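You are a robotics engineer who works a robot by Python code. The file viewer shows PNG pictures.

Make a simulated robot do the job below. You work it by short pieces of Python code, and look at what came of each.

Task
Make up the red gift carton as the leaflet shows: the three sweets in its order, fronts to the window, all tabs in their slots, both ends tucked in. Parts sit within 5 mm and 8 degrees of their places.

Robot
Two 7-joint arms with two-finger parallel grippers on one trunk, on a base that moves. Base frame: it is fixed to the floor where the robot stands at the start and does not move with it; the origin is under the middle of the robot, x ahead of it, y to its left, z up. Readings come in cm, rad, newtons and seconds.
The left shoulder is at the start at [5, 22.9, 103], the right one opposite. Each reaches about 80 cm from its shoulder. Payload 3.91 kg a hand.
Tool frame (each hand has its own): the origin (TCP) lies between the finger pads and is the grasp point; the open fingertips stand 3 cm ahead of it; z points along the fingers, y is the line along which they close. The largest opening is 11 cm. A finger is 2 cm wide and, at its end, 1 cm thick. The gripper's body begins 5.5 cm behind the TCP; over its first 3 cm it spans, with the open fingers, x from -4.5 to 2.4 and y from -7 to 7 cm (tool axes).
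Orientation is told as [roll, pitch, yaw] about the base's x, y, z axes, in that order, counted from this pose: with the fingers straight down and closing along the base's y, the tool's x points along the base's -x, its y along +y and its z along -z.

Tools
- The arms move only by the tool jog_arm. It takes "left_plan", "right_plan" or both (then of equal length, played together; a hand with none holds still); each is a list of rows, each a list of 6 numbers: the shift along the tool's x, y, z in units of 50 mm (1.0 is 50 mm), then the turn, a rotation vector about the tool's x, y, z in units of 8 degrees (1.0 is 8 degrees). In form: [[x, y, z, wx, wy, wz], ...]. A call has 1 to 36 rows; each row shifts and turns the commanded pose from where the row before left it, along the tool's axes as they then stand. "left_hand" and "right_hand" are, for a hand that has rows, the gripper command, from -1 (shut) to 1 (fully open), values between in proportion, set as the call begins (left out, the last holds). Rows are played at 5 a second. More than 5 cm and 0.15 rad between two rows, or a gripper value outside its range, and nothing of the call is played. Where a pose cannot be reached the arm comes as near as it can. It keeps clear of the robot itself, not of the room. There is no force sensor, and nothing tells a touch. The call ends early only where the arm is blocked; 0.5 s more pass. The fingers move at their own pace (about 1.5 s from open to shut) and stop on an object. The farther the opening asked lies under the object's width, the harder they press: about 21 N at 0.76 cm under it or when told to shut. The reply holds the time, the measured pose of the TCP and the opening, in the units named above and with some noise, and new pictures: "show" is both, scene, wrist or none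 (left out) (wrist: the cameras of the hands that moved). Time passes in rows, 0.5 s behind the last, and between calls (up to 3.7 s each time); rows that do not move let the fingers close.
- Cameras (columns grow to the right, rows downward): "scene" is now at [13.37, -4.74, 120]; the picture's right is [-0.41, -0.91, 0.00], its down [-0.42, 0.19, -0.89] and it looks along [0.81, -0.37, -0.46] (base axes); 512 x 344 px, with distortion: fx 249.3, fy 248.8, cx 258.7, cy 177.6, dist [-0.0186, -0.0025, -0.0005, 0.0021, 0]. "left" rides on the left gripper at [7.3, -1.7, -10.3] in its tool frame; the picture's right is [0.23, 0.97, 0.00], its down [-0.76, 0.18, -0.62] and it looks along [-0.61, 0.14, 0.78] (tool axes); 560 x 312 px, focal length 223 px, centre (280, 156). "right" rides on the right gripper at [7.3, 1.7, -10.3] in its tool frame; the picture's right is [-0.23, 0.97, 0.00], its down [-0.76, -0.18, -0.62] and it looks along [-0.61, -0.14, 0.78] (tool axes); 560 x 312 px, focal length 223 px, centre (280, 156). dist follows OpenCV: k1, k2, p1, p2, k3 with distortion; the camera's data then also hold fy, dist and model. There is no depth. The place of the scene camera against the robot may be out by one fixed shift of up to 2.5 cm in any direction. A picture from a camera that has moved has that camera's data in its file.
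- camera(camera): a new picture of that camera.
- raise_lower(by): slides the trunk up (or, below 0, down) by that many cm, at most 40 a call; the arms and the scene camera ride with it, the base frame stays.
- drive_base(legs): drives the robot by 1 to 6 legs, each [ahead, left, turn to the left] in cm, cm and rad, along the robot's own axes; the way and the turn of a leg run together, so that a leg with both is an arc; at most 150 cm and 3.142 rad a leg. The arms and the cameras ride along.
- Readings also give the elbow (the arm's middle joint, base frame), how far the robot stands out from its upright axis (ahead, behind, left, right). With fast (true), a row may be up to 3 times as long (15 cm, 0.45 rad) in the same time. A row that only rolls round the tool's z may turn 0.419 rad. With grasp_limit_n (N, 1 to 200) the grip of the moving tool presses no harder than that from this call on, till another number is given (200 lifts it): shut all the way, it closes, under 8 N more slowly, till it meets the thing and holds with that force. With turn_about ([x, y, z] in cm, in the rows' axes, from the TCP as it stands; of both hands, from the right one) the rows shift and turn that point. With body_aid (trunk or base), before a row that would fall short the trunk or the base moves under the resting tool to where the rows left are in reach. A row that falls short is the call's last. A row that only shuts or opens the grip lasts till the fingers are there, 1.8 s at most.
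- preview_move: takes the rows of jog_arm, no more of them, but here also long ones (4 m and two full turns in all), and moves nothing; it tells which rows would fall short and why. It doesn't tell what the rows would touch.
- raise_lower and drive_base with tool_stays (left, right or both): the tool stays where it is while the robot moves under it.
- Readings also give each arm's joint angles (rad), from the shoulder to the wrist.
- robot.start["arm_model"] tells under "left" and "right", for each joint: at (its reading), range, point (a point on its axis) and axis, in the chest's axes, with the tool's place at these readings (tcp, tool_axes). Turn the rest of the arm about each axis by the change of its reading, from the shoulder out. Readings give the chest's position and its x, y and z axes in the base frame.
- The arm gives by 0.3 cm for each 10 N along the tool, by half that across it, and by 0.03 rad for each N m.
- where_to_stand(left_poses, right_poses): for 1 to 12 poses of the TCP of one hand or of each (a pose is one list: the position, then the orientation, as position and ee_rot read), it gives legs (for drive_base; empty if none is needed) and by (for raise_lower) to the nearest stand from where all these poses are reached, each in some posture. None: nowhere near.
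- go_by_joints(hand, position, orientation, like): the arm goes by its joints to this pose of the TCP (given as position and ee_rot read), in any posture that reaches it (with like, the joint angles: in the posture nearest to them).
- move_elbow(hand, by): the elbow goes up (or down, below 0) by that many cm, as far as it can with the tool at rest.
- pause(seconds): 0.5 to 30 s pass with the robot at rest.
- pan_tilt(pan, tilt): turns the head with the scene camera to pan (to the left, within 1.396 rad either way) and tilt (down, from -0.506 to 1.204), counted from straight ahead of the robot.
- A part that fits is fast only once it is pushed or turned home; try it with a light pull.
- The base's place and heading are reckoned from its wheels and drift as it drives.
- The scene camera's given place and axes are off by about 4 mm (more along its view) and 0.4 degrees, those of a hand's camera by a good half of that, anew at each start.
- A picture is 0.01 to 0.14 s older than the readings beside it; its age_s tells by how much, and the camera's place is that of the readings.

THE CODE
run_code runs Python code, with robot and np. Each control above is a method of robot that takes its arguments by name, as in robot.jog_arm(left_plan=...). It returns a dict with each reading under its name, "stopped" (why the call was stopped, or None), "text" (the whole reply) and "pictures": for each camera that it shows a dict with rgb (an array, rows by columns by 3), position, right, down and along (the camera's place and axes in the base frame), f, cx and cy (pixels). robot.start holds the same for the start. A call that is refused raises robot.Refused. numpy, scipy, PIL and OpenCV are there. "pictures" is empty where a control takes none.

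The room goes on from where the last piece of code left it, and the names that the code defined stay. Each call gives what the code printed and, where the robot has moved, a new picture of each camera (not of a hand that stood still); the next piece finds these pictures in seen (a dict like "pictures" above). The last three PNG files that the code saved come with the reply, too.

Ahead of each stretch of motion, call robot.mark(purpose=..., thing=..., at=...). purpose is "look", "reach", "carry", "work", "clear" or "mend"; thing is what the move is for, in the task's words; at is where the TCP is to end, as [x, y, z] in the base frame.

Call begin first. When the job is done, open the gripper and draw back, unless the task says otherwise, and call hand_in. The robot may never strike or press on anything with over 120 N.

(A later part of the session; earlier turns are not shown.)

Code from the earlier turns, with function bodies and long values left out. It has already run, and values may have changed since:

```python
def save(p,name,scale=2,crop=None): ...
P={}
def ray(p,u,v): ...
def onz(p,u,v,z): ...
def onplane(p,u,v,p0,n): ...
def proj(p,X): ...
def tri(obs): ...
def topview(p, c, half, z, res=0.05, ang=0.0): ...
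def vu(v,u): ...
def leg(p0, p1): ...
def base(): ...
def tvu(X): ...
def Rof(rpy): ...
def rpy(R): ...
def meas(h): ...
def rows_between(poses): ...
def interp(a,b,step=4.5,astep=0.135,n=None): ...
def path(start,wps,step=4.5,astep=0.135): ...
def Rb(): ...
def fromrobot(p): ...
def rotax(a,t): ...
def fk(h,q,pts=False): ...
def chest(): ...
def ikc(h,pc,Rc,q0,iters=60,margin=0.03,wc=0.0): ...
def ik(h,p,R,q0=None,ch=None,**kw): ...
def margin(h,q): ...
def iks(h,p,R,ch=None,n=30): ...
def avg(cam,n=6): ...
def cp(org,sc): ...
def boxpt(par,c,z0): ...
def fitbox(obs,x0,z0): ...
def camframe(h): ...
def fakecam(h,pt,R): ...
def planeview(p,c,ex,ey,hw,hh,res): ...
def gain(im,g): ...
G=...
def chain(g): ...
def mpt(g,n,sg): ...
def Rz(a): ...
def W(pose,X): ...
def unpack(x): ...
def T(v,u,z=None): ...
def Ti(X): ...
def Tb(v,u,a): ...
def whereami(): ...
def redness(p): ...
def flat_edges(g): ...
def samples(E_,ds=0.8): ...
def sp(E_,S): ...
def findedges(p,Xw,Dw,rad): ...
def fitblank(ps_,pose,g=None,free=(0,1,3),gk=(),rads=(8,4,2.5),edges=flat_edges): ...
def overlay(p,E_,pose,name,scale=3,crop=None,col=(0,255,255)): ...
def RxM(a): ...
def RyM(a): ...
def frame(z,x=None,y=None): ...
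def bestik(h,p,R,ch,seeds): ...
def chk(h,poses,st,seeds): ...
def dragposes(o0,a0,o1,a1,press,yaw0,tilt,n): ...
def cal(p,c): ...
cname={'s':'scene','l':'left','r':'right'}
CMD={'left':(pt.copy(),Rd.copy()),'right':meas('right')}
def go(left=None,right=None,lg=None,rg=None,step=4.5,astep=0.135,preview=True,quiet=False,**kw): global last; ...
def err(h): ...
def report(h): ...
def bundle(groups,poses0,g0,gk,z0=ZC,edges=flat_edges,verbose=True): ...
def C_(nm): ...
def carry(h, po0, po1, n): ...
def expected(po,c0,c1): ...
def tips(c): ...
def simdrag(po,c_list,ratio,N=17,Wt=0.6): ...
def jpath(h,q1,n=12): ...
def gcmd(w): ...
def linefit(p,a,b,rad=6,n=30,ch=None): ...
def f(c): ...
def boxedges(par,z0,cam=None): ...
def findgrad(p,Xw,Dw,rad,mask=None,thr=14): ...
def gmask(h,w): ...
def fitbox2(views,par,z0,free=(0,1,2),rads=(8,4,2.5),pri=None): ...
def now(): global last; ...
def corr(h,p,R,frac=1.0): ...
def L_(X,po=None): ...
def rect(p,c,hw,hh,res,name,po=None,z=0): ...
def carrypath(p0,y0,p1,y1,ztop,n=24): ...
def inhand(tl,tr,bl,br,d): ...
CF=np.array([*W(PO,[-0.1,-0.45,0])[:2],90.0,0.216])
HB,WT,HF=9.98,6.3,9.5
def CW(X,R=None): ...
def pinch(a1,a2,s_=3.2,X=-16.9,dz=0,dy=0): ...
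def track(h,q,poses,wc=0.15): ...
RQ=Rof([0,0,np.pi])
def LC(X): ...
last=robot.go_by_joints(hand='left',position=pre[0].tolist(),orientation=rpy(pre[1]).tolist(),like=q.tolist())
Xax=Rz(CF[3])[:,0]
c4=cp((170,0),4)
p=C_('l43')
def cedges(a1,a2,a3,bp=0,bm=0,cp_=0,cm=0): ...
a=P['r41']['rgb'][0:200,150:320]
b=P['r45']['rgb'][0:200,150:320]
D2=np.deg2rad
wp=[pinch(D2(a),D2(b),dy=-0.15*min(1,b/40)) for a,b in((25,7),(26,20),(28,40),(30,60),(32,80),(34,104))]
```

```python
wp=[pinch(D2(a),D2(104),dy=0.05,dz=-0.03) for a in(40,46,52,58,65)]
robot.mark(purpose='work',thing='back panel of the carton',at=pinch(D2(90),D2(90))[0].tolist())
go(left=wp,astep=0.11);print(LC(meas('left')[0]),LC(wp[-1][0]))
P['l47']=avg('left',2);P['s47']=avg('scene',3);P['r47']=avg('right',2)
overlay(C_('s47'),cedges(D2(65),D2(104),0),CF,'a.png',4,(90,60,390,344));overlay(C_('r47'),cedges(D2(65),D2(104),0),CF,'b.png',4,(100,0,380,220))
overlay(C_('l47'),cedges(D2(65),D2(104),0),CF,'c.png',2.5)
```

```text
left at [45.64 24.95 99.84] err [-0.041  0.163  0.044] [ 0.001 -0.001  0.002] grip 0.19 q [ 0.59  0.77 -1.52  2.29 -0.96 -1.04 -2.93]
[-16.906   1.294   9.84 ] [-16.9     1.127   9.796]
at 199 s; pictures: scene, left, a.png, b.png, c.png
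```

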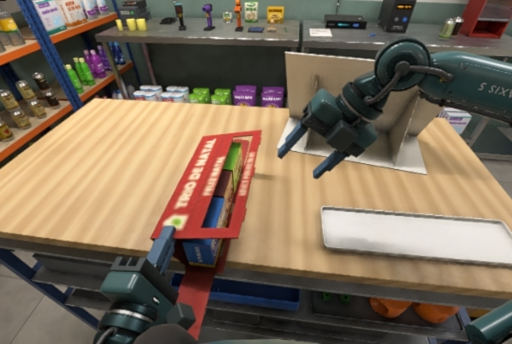

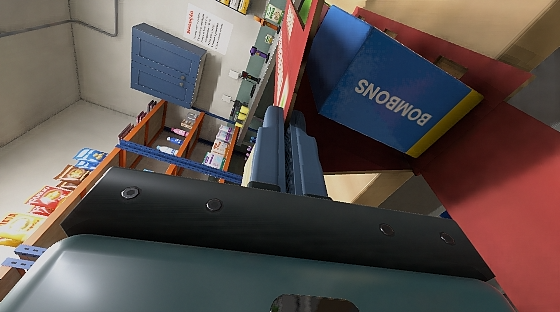

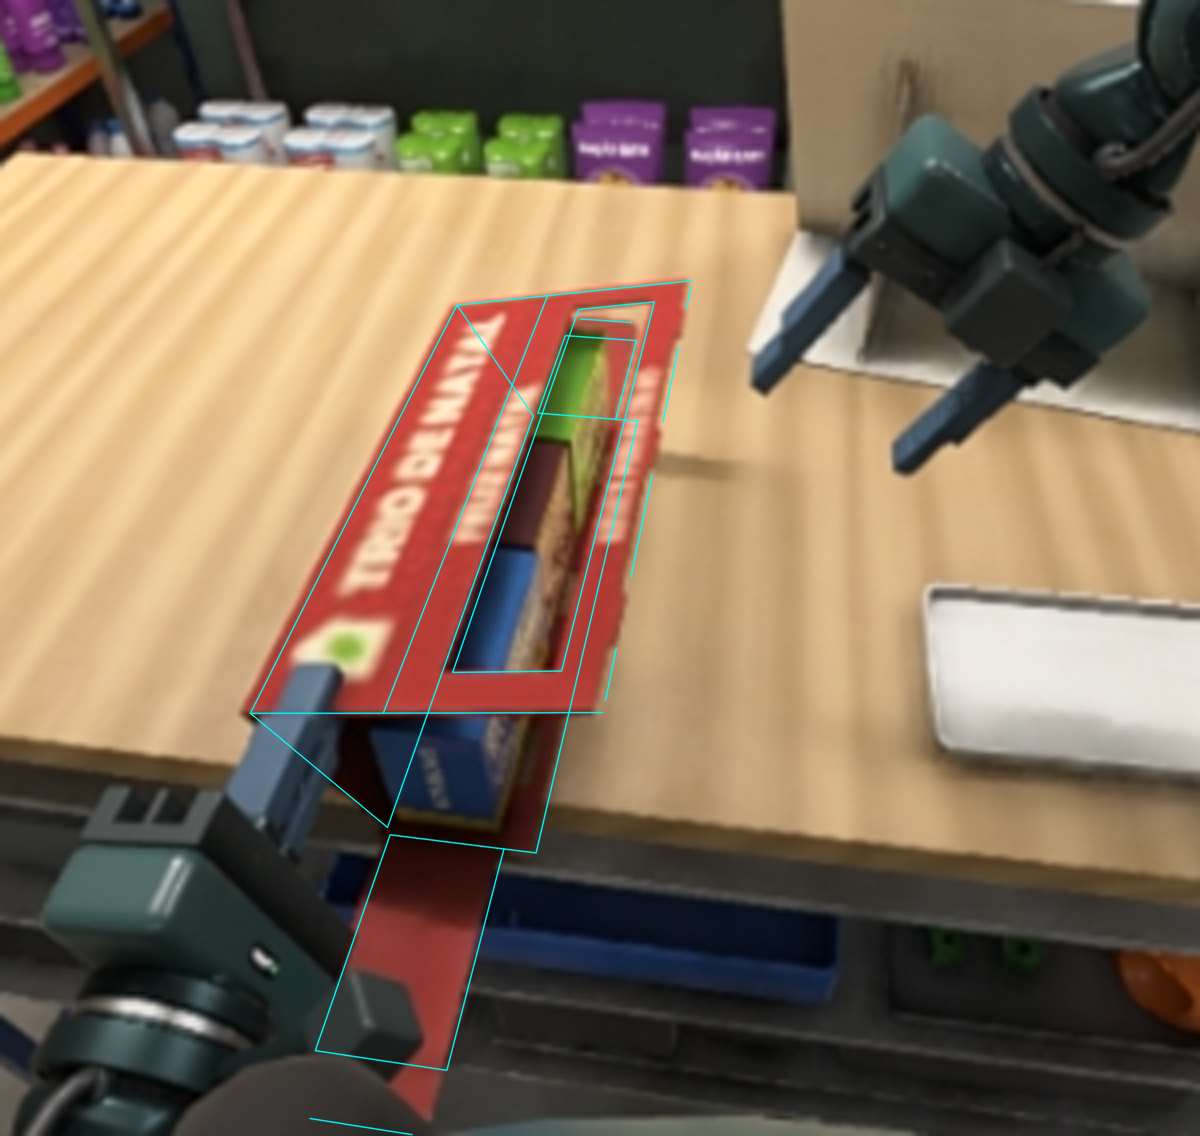

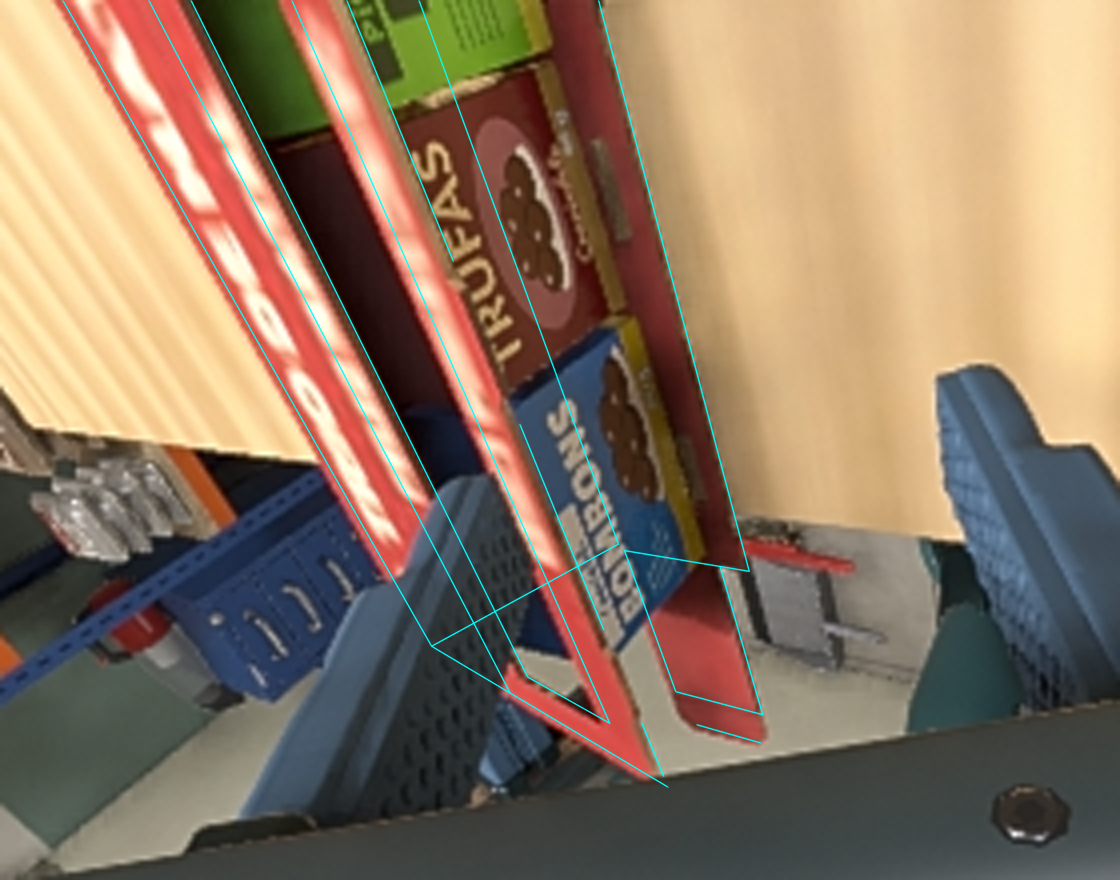

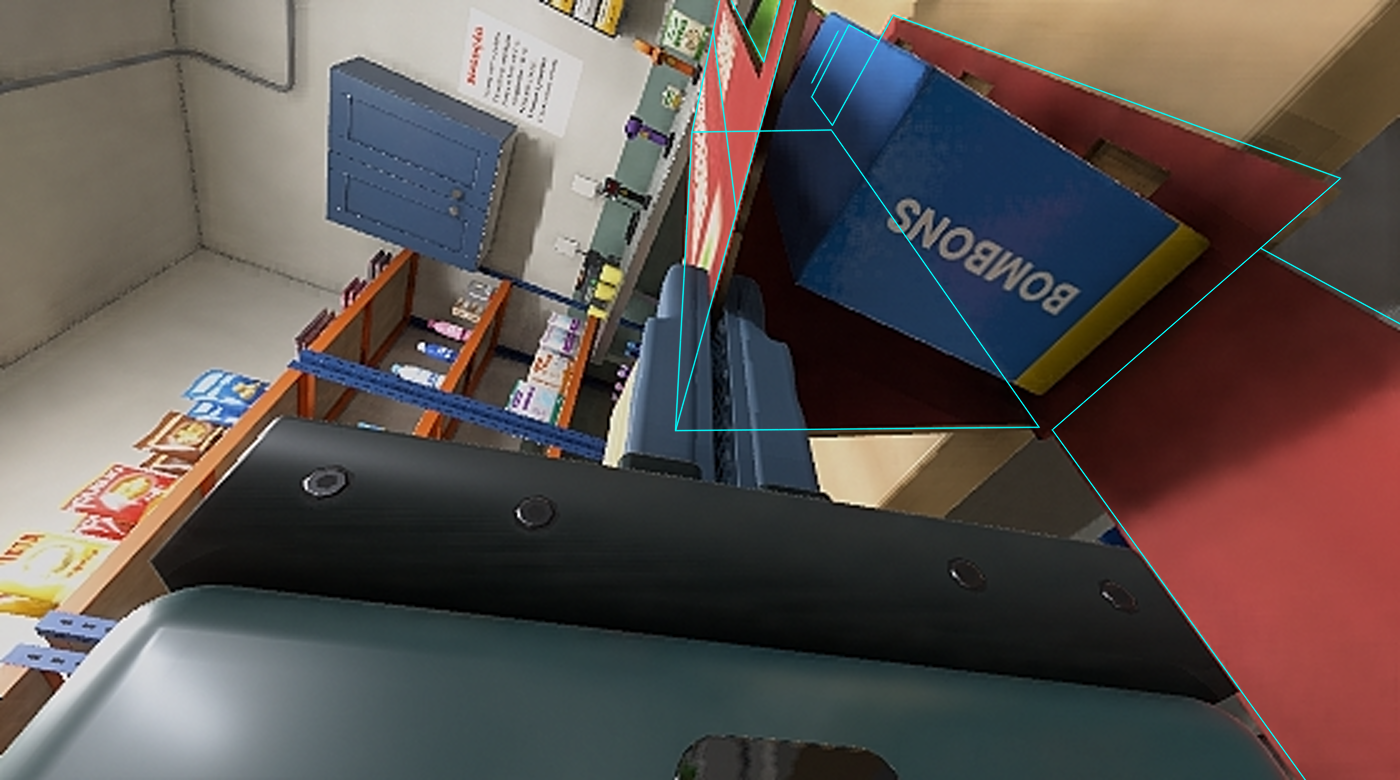

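```python
wp=[pinch(D2(a),D2(b),dy=0.08,dz=-0.03) for a,b in((70,101),(75,97),(80,93),(85,89),(89.5,85))]
print(robot.preview_move(left_plan=rows_between([CMD['left']]+wp+[pinch(D2(90),D2(92))]))['text'])
go(left=wp,astep=0.11);print(LC(meas('left')[0]),LC(wp[-1][0]))
P['l48']=avg('left',2);P['s48']=avg('scene',3);P['r48']=avg('right',2)
E_=cedges(D2(89.5),D2(85),0)
overlay(C_('s48'),E_,CF,'a.png',4,(90,60,390,344));overlay(C_('r48'),E_,CF,'b.png',4,(100,0,380,220))
overlay(C_('l48'),E_,CF,'c.png',2.5)
```

```text
every row is in reach
left at [ 46.46  20.85 100.44] err [-0.11   0.111  0.014] [0.001 0.    0.004] grip 0.19 q [ 0.81  0.61 -1.78  2.29 -0.9  -1.3  -3.01]
[-16.983  -2.886  10.44 ] [-16.9    -3.018  10.426]
at 200 s; pictures: scene, left, a.png, b.png, c.png
```

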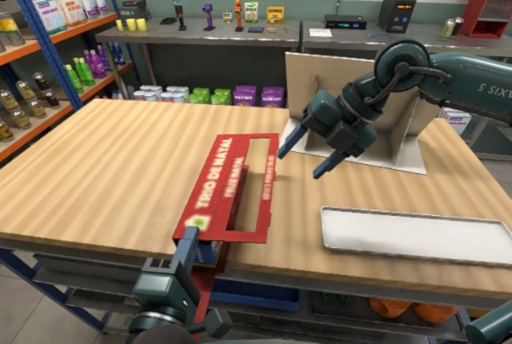

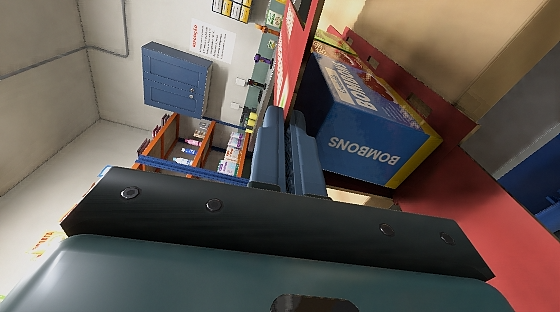

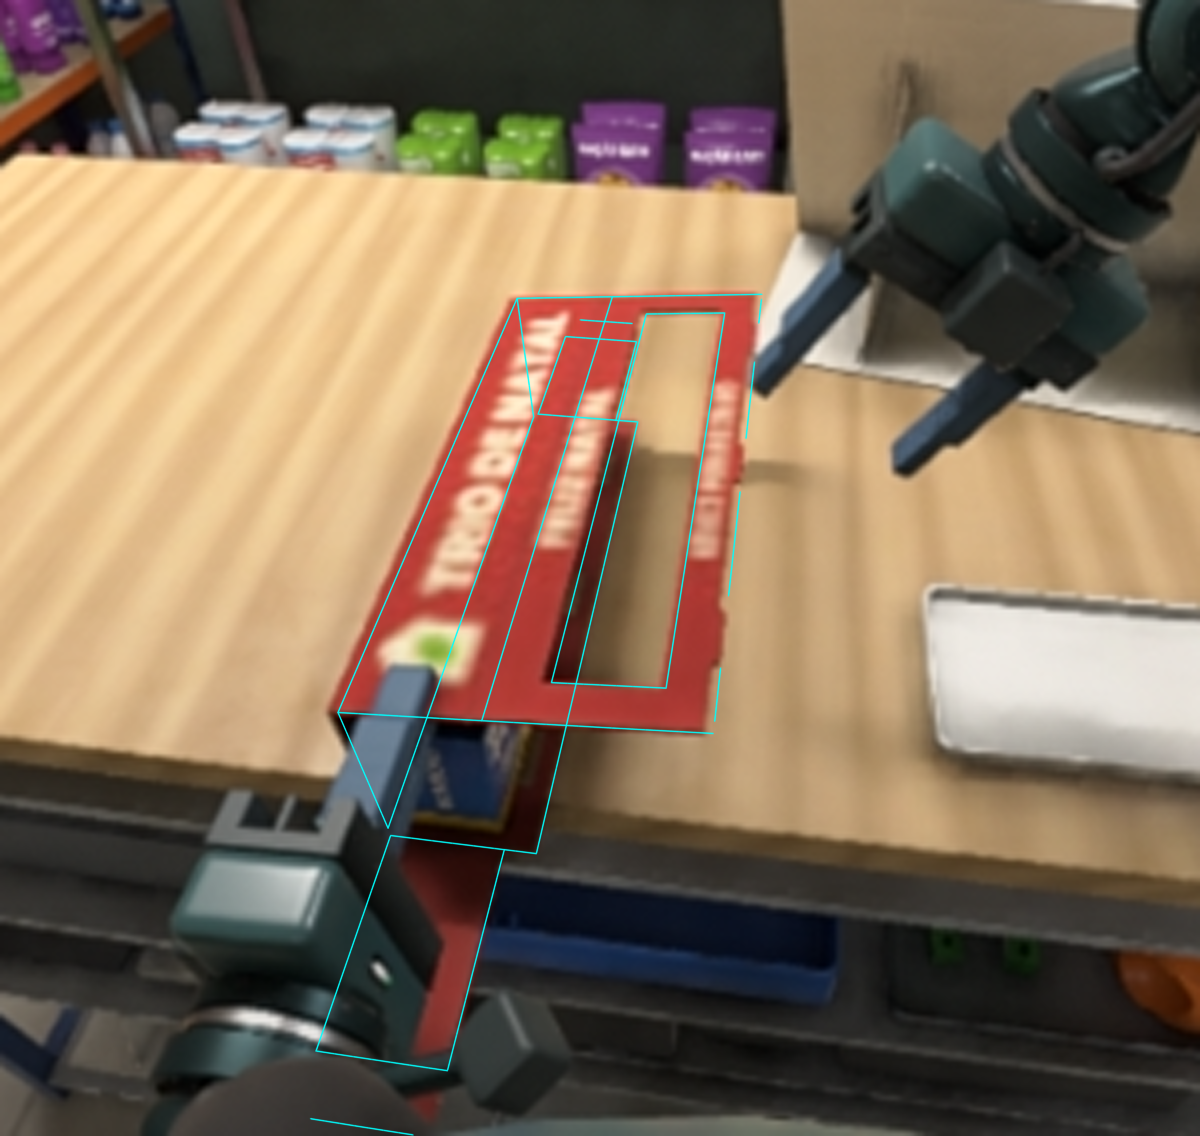

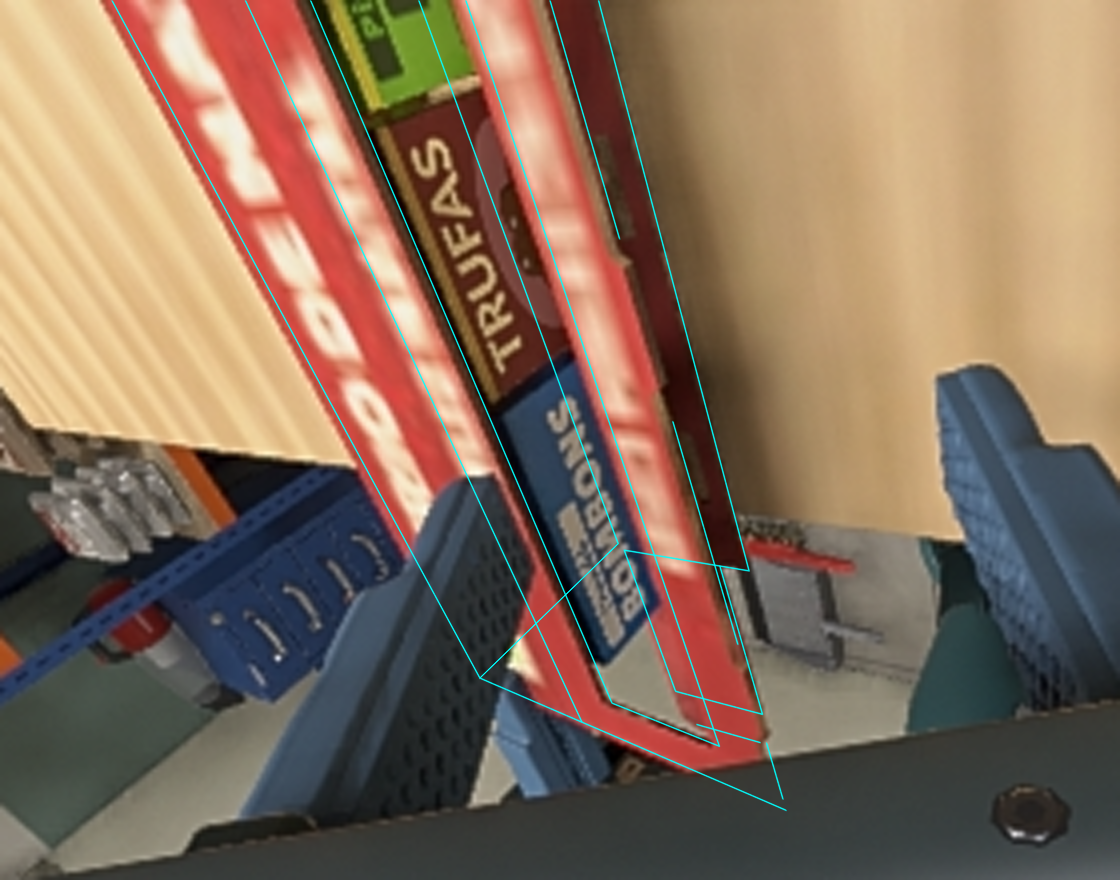

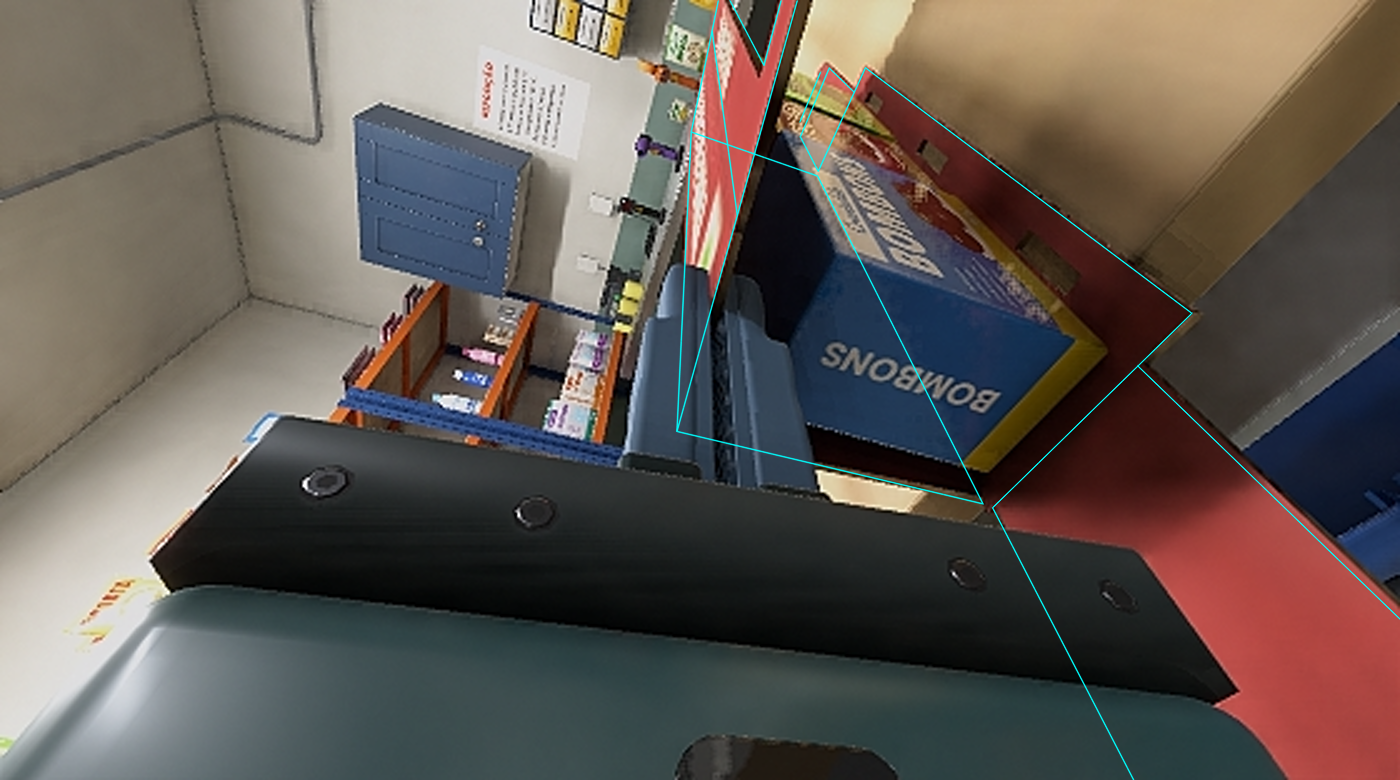

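```python
CMD['right']=meas('right')
H2=np.array([0,-6.05,10.75])
def pushpose(psi,t=None,r=8.4,X=-4,H=None,off=0):
    H=H2 if H is None else H
    if t is None:t=0.5+0.35*np.clip(psi/(np.pi/2),0,1)
    d=np.array([0,-np.cos(psi),-np.sin(psi)]);n=np.array([0,np.sin(psi),-np.cos(psi)])
    z=np.array([0,np.sin(t),-np.cos(t)]);e=np.array([0,np.cos(t),np.sin(t)])
    c=H+[X,0,0]+r*d-(0.61+off)*n
    return CW(c-2.45*z-0.5*np.clip((psi-t)/0.15,-1,1)*e,RxM(t)@RQ)
arc=[pushpose(D2(a)) for a in(-8,0,8,16,25,34,43,52,61,70,76,80)]
print(robot.preview_move(right_plan=rows_between([CMD['right']]+arc+[pushpose(D2(92))]))['text'])
robot.mark(purpose='reach',thing='window panel of the carton',at=arc[0][0].tolist())
a0=pushpose(D2(-8),off=3.0)
go(right=[a0+(1.0,),a0,a0],rg=-1,grasp_limit_n=200,preview=False)
print(last['right_grip_width'])
if last['right_grip_width']<0.3:
    robot.mark(purpose='work',thing='window panel of the carton',at=arc[-1][0].tolist())
    go(right=[arc[0]+(1.6,)]+arc[1:7],preview=False)
    report('left')
    P['l49']=avg('left',2);P['s49']=avg('scene',3);P['r49']=avg('right',2)
    E_=cedges(D2(89),D2(85.5),D2(43+5.5))
    overlay(C_('s49'),E_,CF,'a.png',4,(90,60,390,344));overlay(C_('r49'),E_,CF,'b.png',2.5);overlay(C_('l49'),E_,CF,'c.png',2.5)
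```

```text
every row is in reach
right at [ 61.44  12.2  107.65] err [-0.213  0.011 -0.234] [-0.001 -0.004 -0.   ] grip 0.0 q [ 1.5   1.04 -1.4   2.12 -1.53  1.19  1.55]
0.0
right at [61.6  12.42 97.1 ] err [ 0.003 -0.022 -0.12 ] [ 0.     0.002 -0.   ] grip 0.0 q [ 1.2   1.11 -1.48  2.11 -1.76  0.78  1.45]
left at [ 46.47  20.85 100.42] err [-0.1    0.111 -0.006] [ 0.008  0.006 -0.003] grip 0.19 q [ 0.81  0.61 -1.78  2.29 -0.9  -1.29 -3.02]
at 205 s; pictures: scene, right, a.png, b.png, c.png
```

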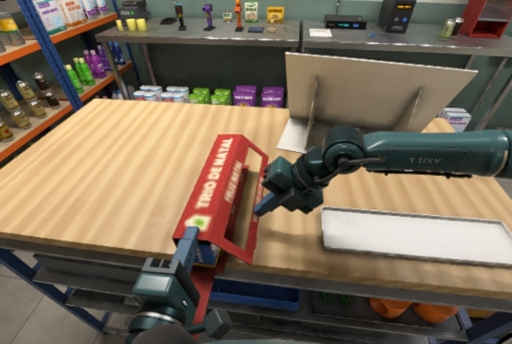

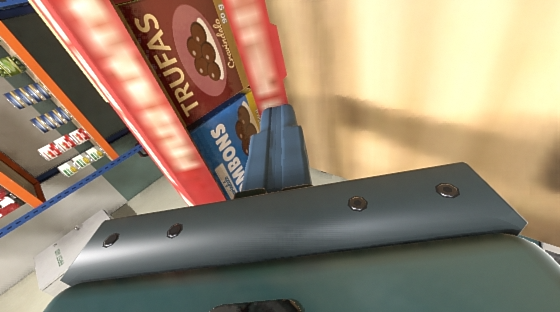

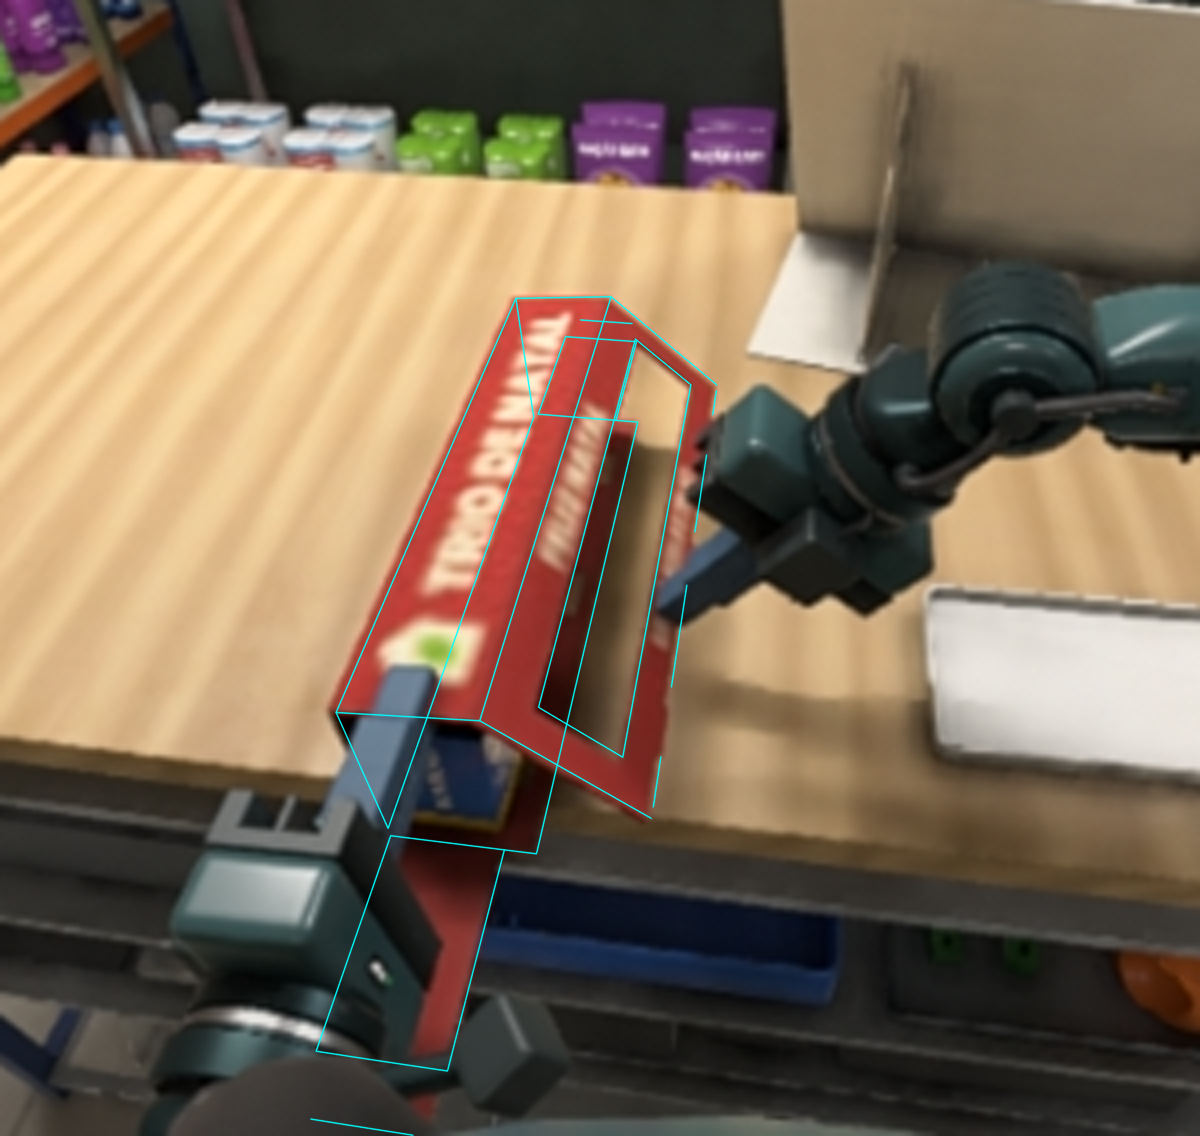

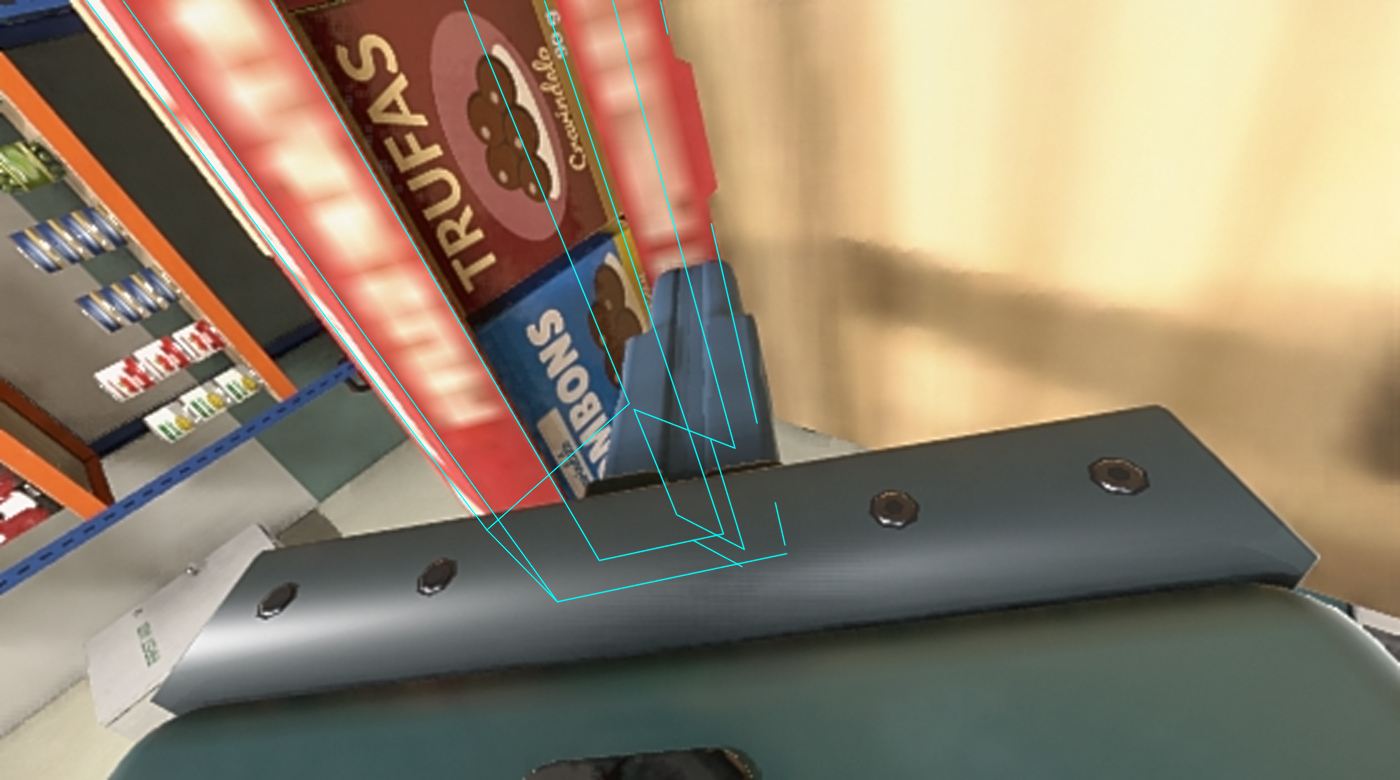

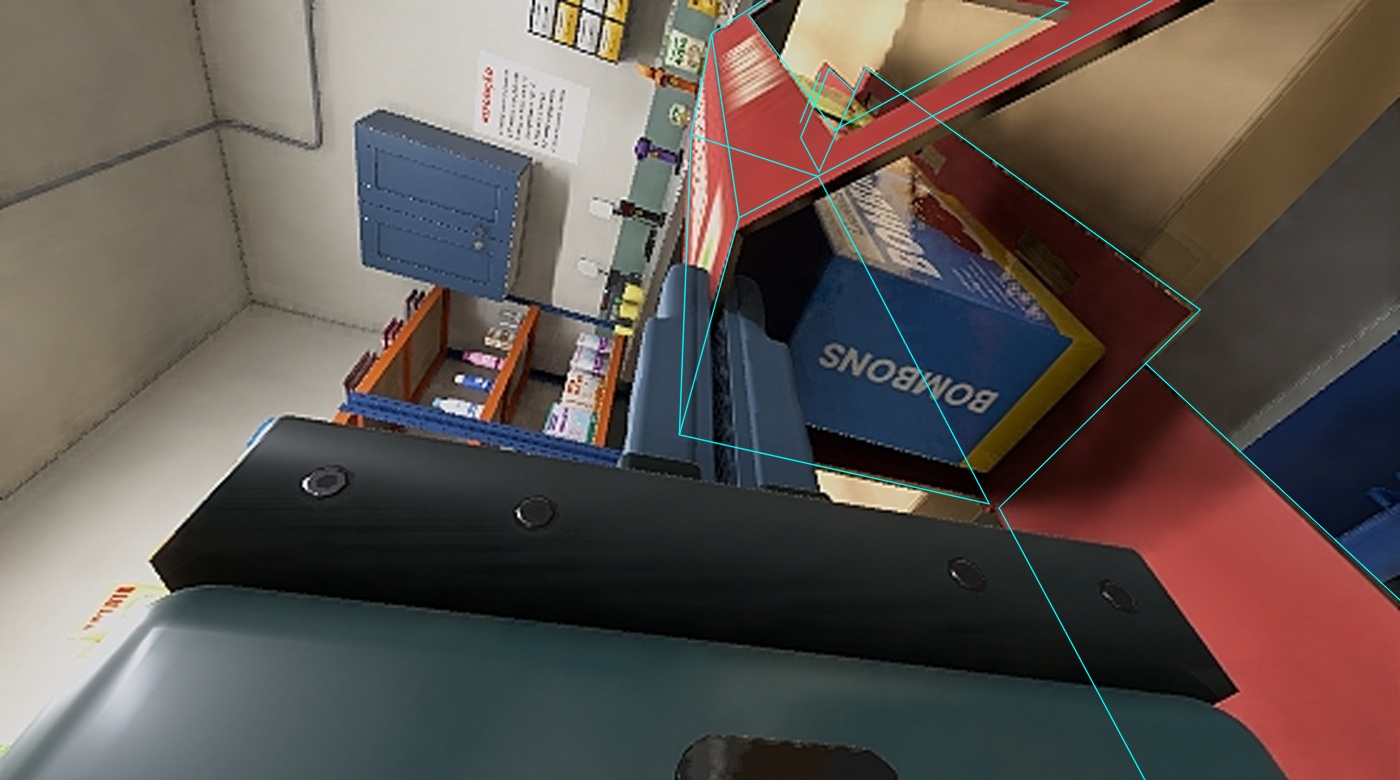

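```python
go(right=[pushpose(D2(a),r=8.3) for a in(52,61,70,76,80)],preview=False);report('left')
def shots(n,k_=2):
    for c in 'lsr':P[c+str(n)]=avg(cname[c],k_)
shots(50)
save(gain(P['l50']['rgb'],1.8),'a.png',5,(270,0,510,220));save(gain(P['r50']['rgb'],1.2),'b.png',6,(170,0,380,170));save(P['s50'],'c.png',6,(160,120,330,290))
```

```text
right at [60.63 16.47 93.64] err [-0.082 -0.006 -0.367] [ 0.001  0.003 -0.   ] grip 0.0 q [ 1.08  1.   -1.49  2.   -1.86  0.57  1.44]
left at [ 46.46  20.86 100.47] err [-0.11   0.121  0.044] [0.003 0.004 0.001] grip 0.19 q [ 0.81  0.61 -1.78  2.29 -0.9  -1.29 -3.01]
at 206 s; pictures: scene, right, a.png, b.png, c.png
```

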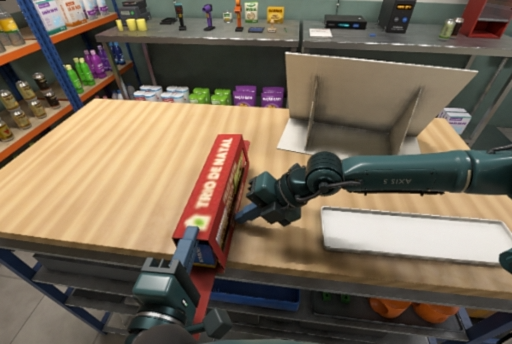

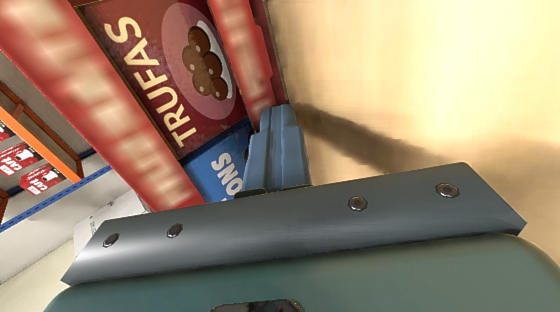

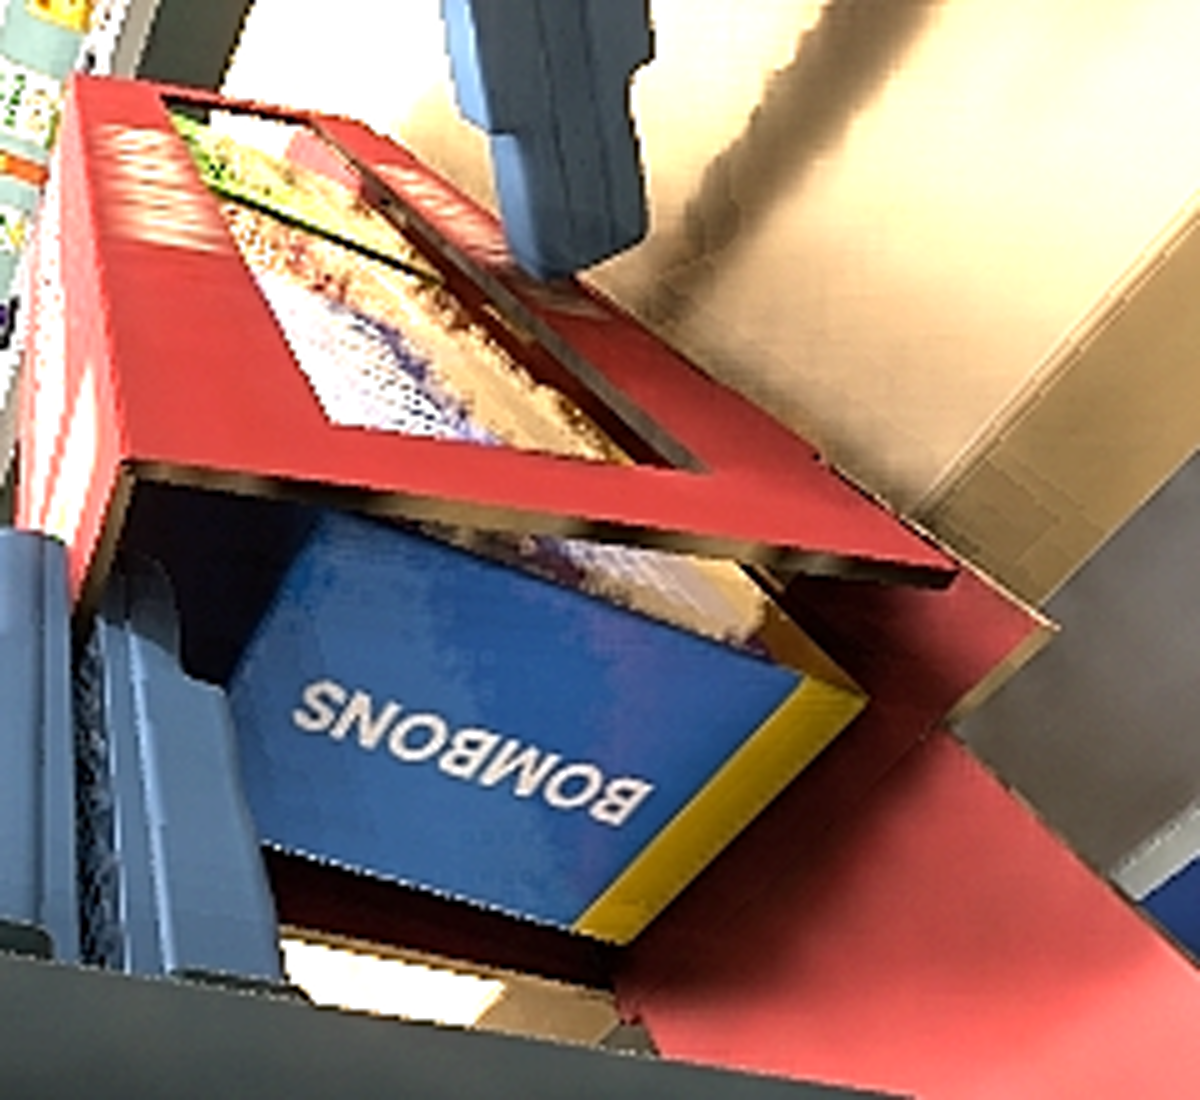

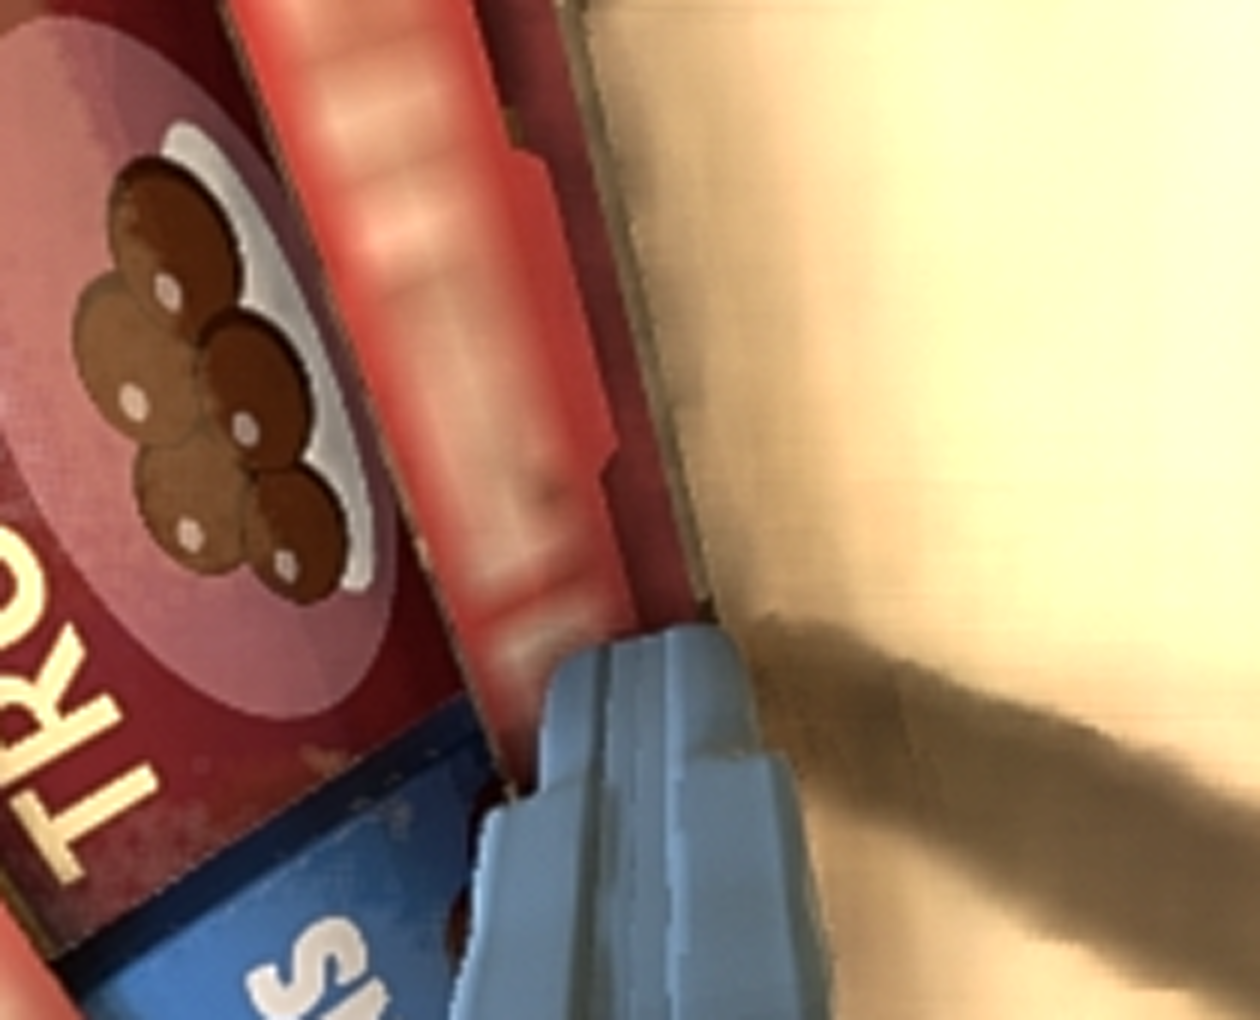

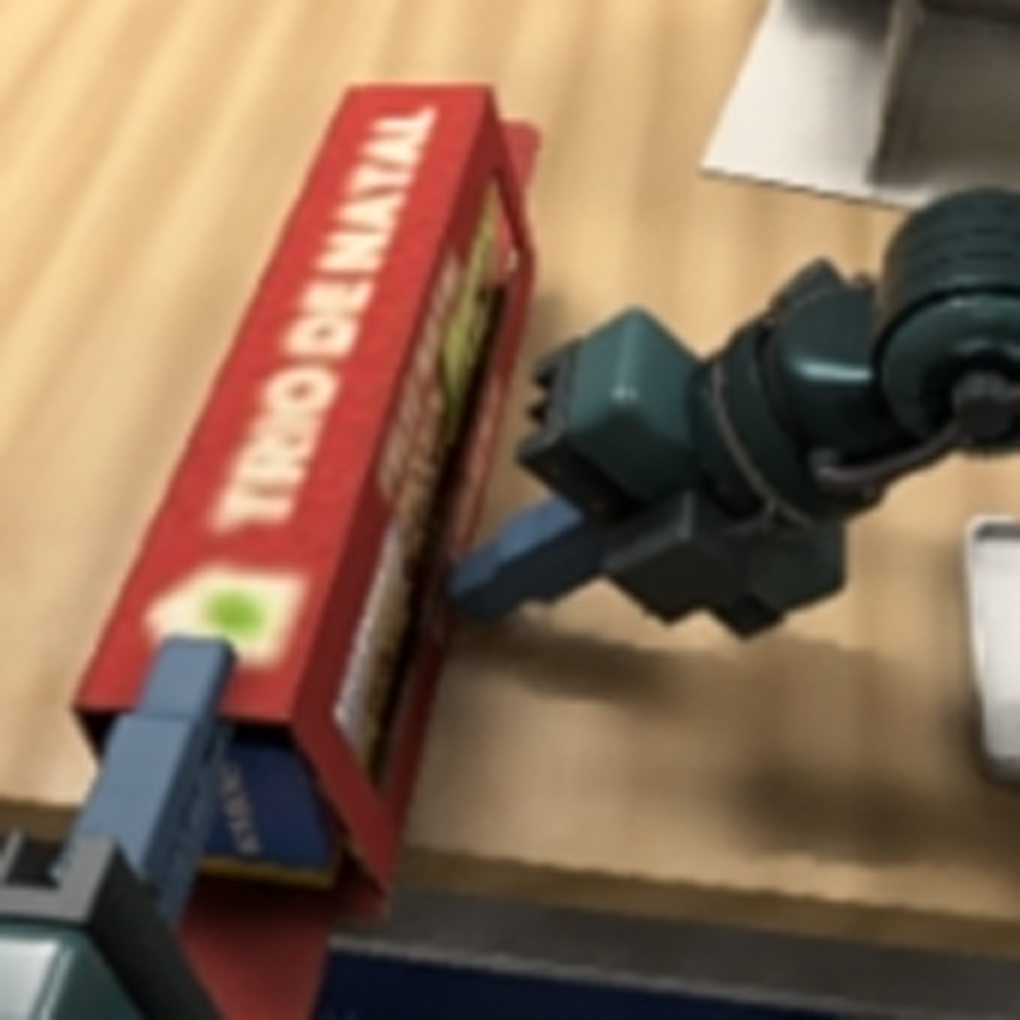

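```python
c5=cp((270,0),5);p=C_('l50')
def endpt(p,uv,X=-15.75):return LC(onplane(p,*uv,CW([X,0,0]),Xax))
for n,uv in dict(h2=(122,458),fo=(958,568),fi=(950,587),backin=(280,927),backin2=(610,990)).items():print(n,endpt(p,c5(*uv)))
for n,uv in dict(bf=(1047,622),bf2=(1059,628),rf=(945,722)).items():print(n,endpt(p,c5(*uv),-16.15),LC(onz(p,*c5(*uv),90.2)))
print('blue',LC(onz(p,*c5(868,697),90.2)),LC(onz(p,*c5(628,945),90.2)))
c6=cp((170,0),6);p=C_('r50')
for n,uv in dict(lip=(556,0),lip2=(700,600),slot=(505,107)).items():print(n,LC(onz(p,*c6(*uv),90.2)))
```

```text
h2 [-15.75   -5.866  10.671]
fo [-15.75   -7.635   1.183]
fi [-15.75   -7.414   1.077]
backin [-15.75    0.081   5.971]
backin2 [-15.75   -0.251   0.533]
bf [-16.15   -7.501   0.089] [-16.246  -7.523   0.2  ]
bf2 [-16.15   -7.483  -0.108] [-16.411  -7.544   0.2  ]
rf [-16.15   -6.033   0.09 ] [-16.245  -6.068   0.2  ]
blue [-15.153  -5.668   0.2  ] [-15.09   -0.676   0.2  ]
lip [ 2.537 -7.692  0.2  ]
lip2 [-3.289 -7.75   0.2  ]
slot [ 1.785 -6.541  0.2  ]
at 206 s; pictures: none, as the robot has not moved
```

```python
RC=Rz(CF[3])
pl,Rl=CMD['left'];pr_,Rr=CMD['right']
go(left=[(pl+RC@[0,-0.35,0],Rl,0.12)],right=[(pr_+RC@[0,1.05,0.1],Rr,0.35)],preview=False)
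shots(51)
save(gain(P['l51']['rgb'],1.8),'a.png',5,(270,0,510,220));save(gain(P['r51']['rgb'],1.3),'b.png',6,(170,0,380,170))
```

```text
left at [ 46.68  20.43 100.43] err [0.035 0.033 0.004] [0.004 0.004 0.001] grip 0.19 q [ 0.82  0.59 -1.8   2.29 -0.9  -1.31 -3.01]
right at [60.4  17.33 93.77] err [-0.087 -0.172 -0.337] [ 0.     0.003 -0.001] grip 0.0 q [ 1.11  0.97 -1.51  1.99 -1.88  0.58  1.48]
at 207 s; pictures: scene, right, left, a.png, b.png
```

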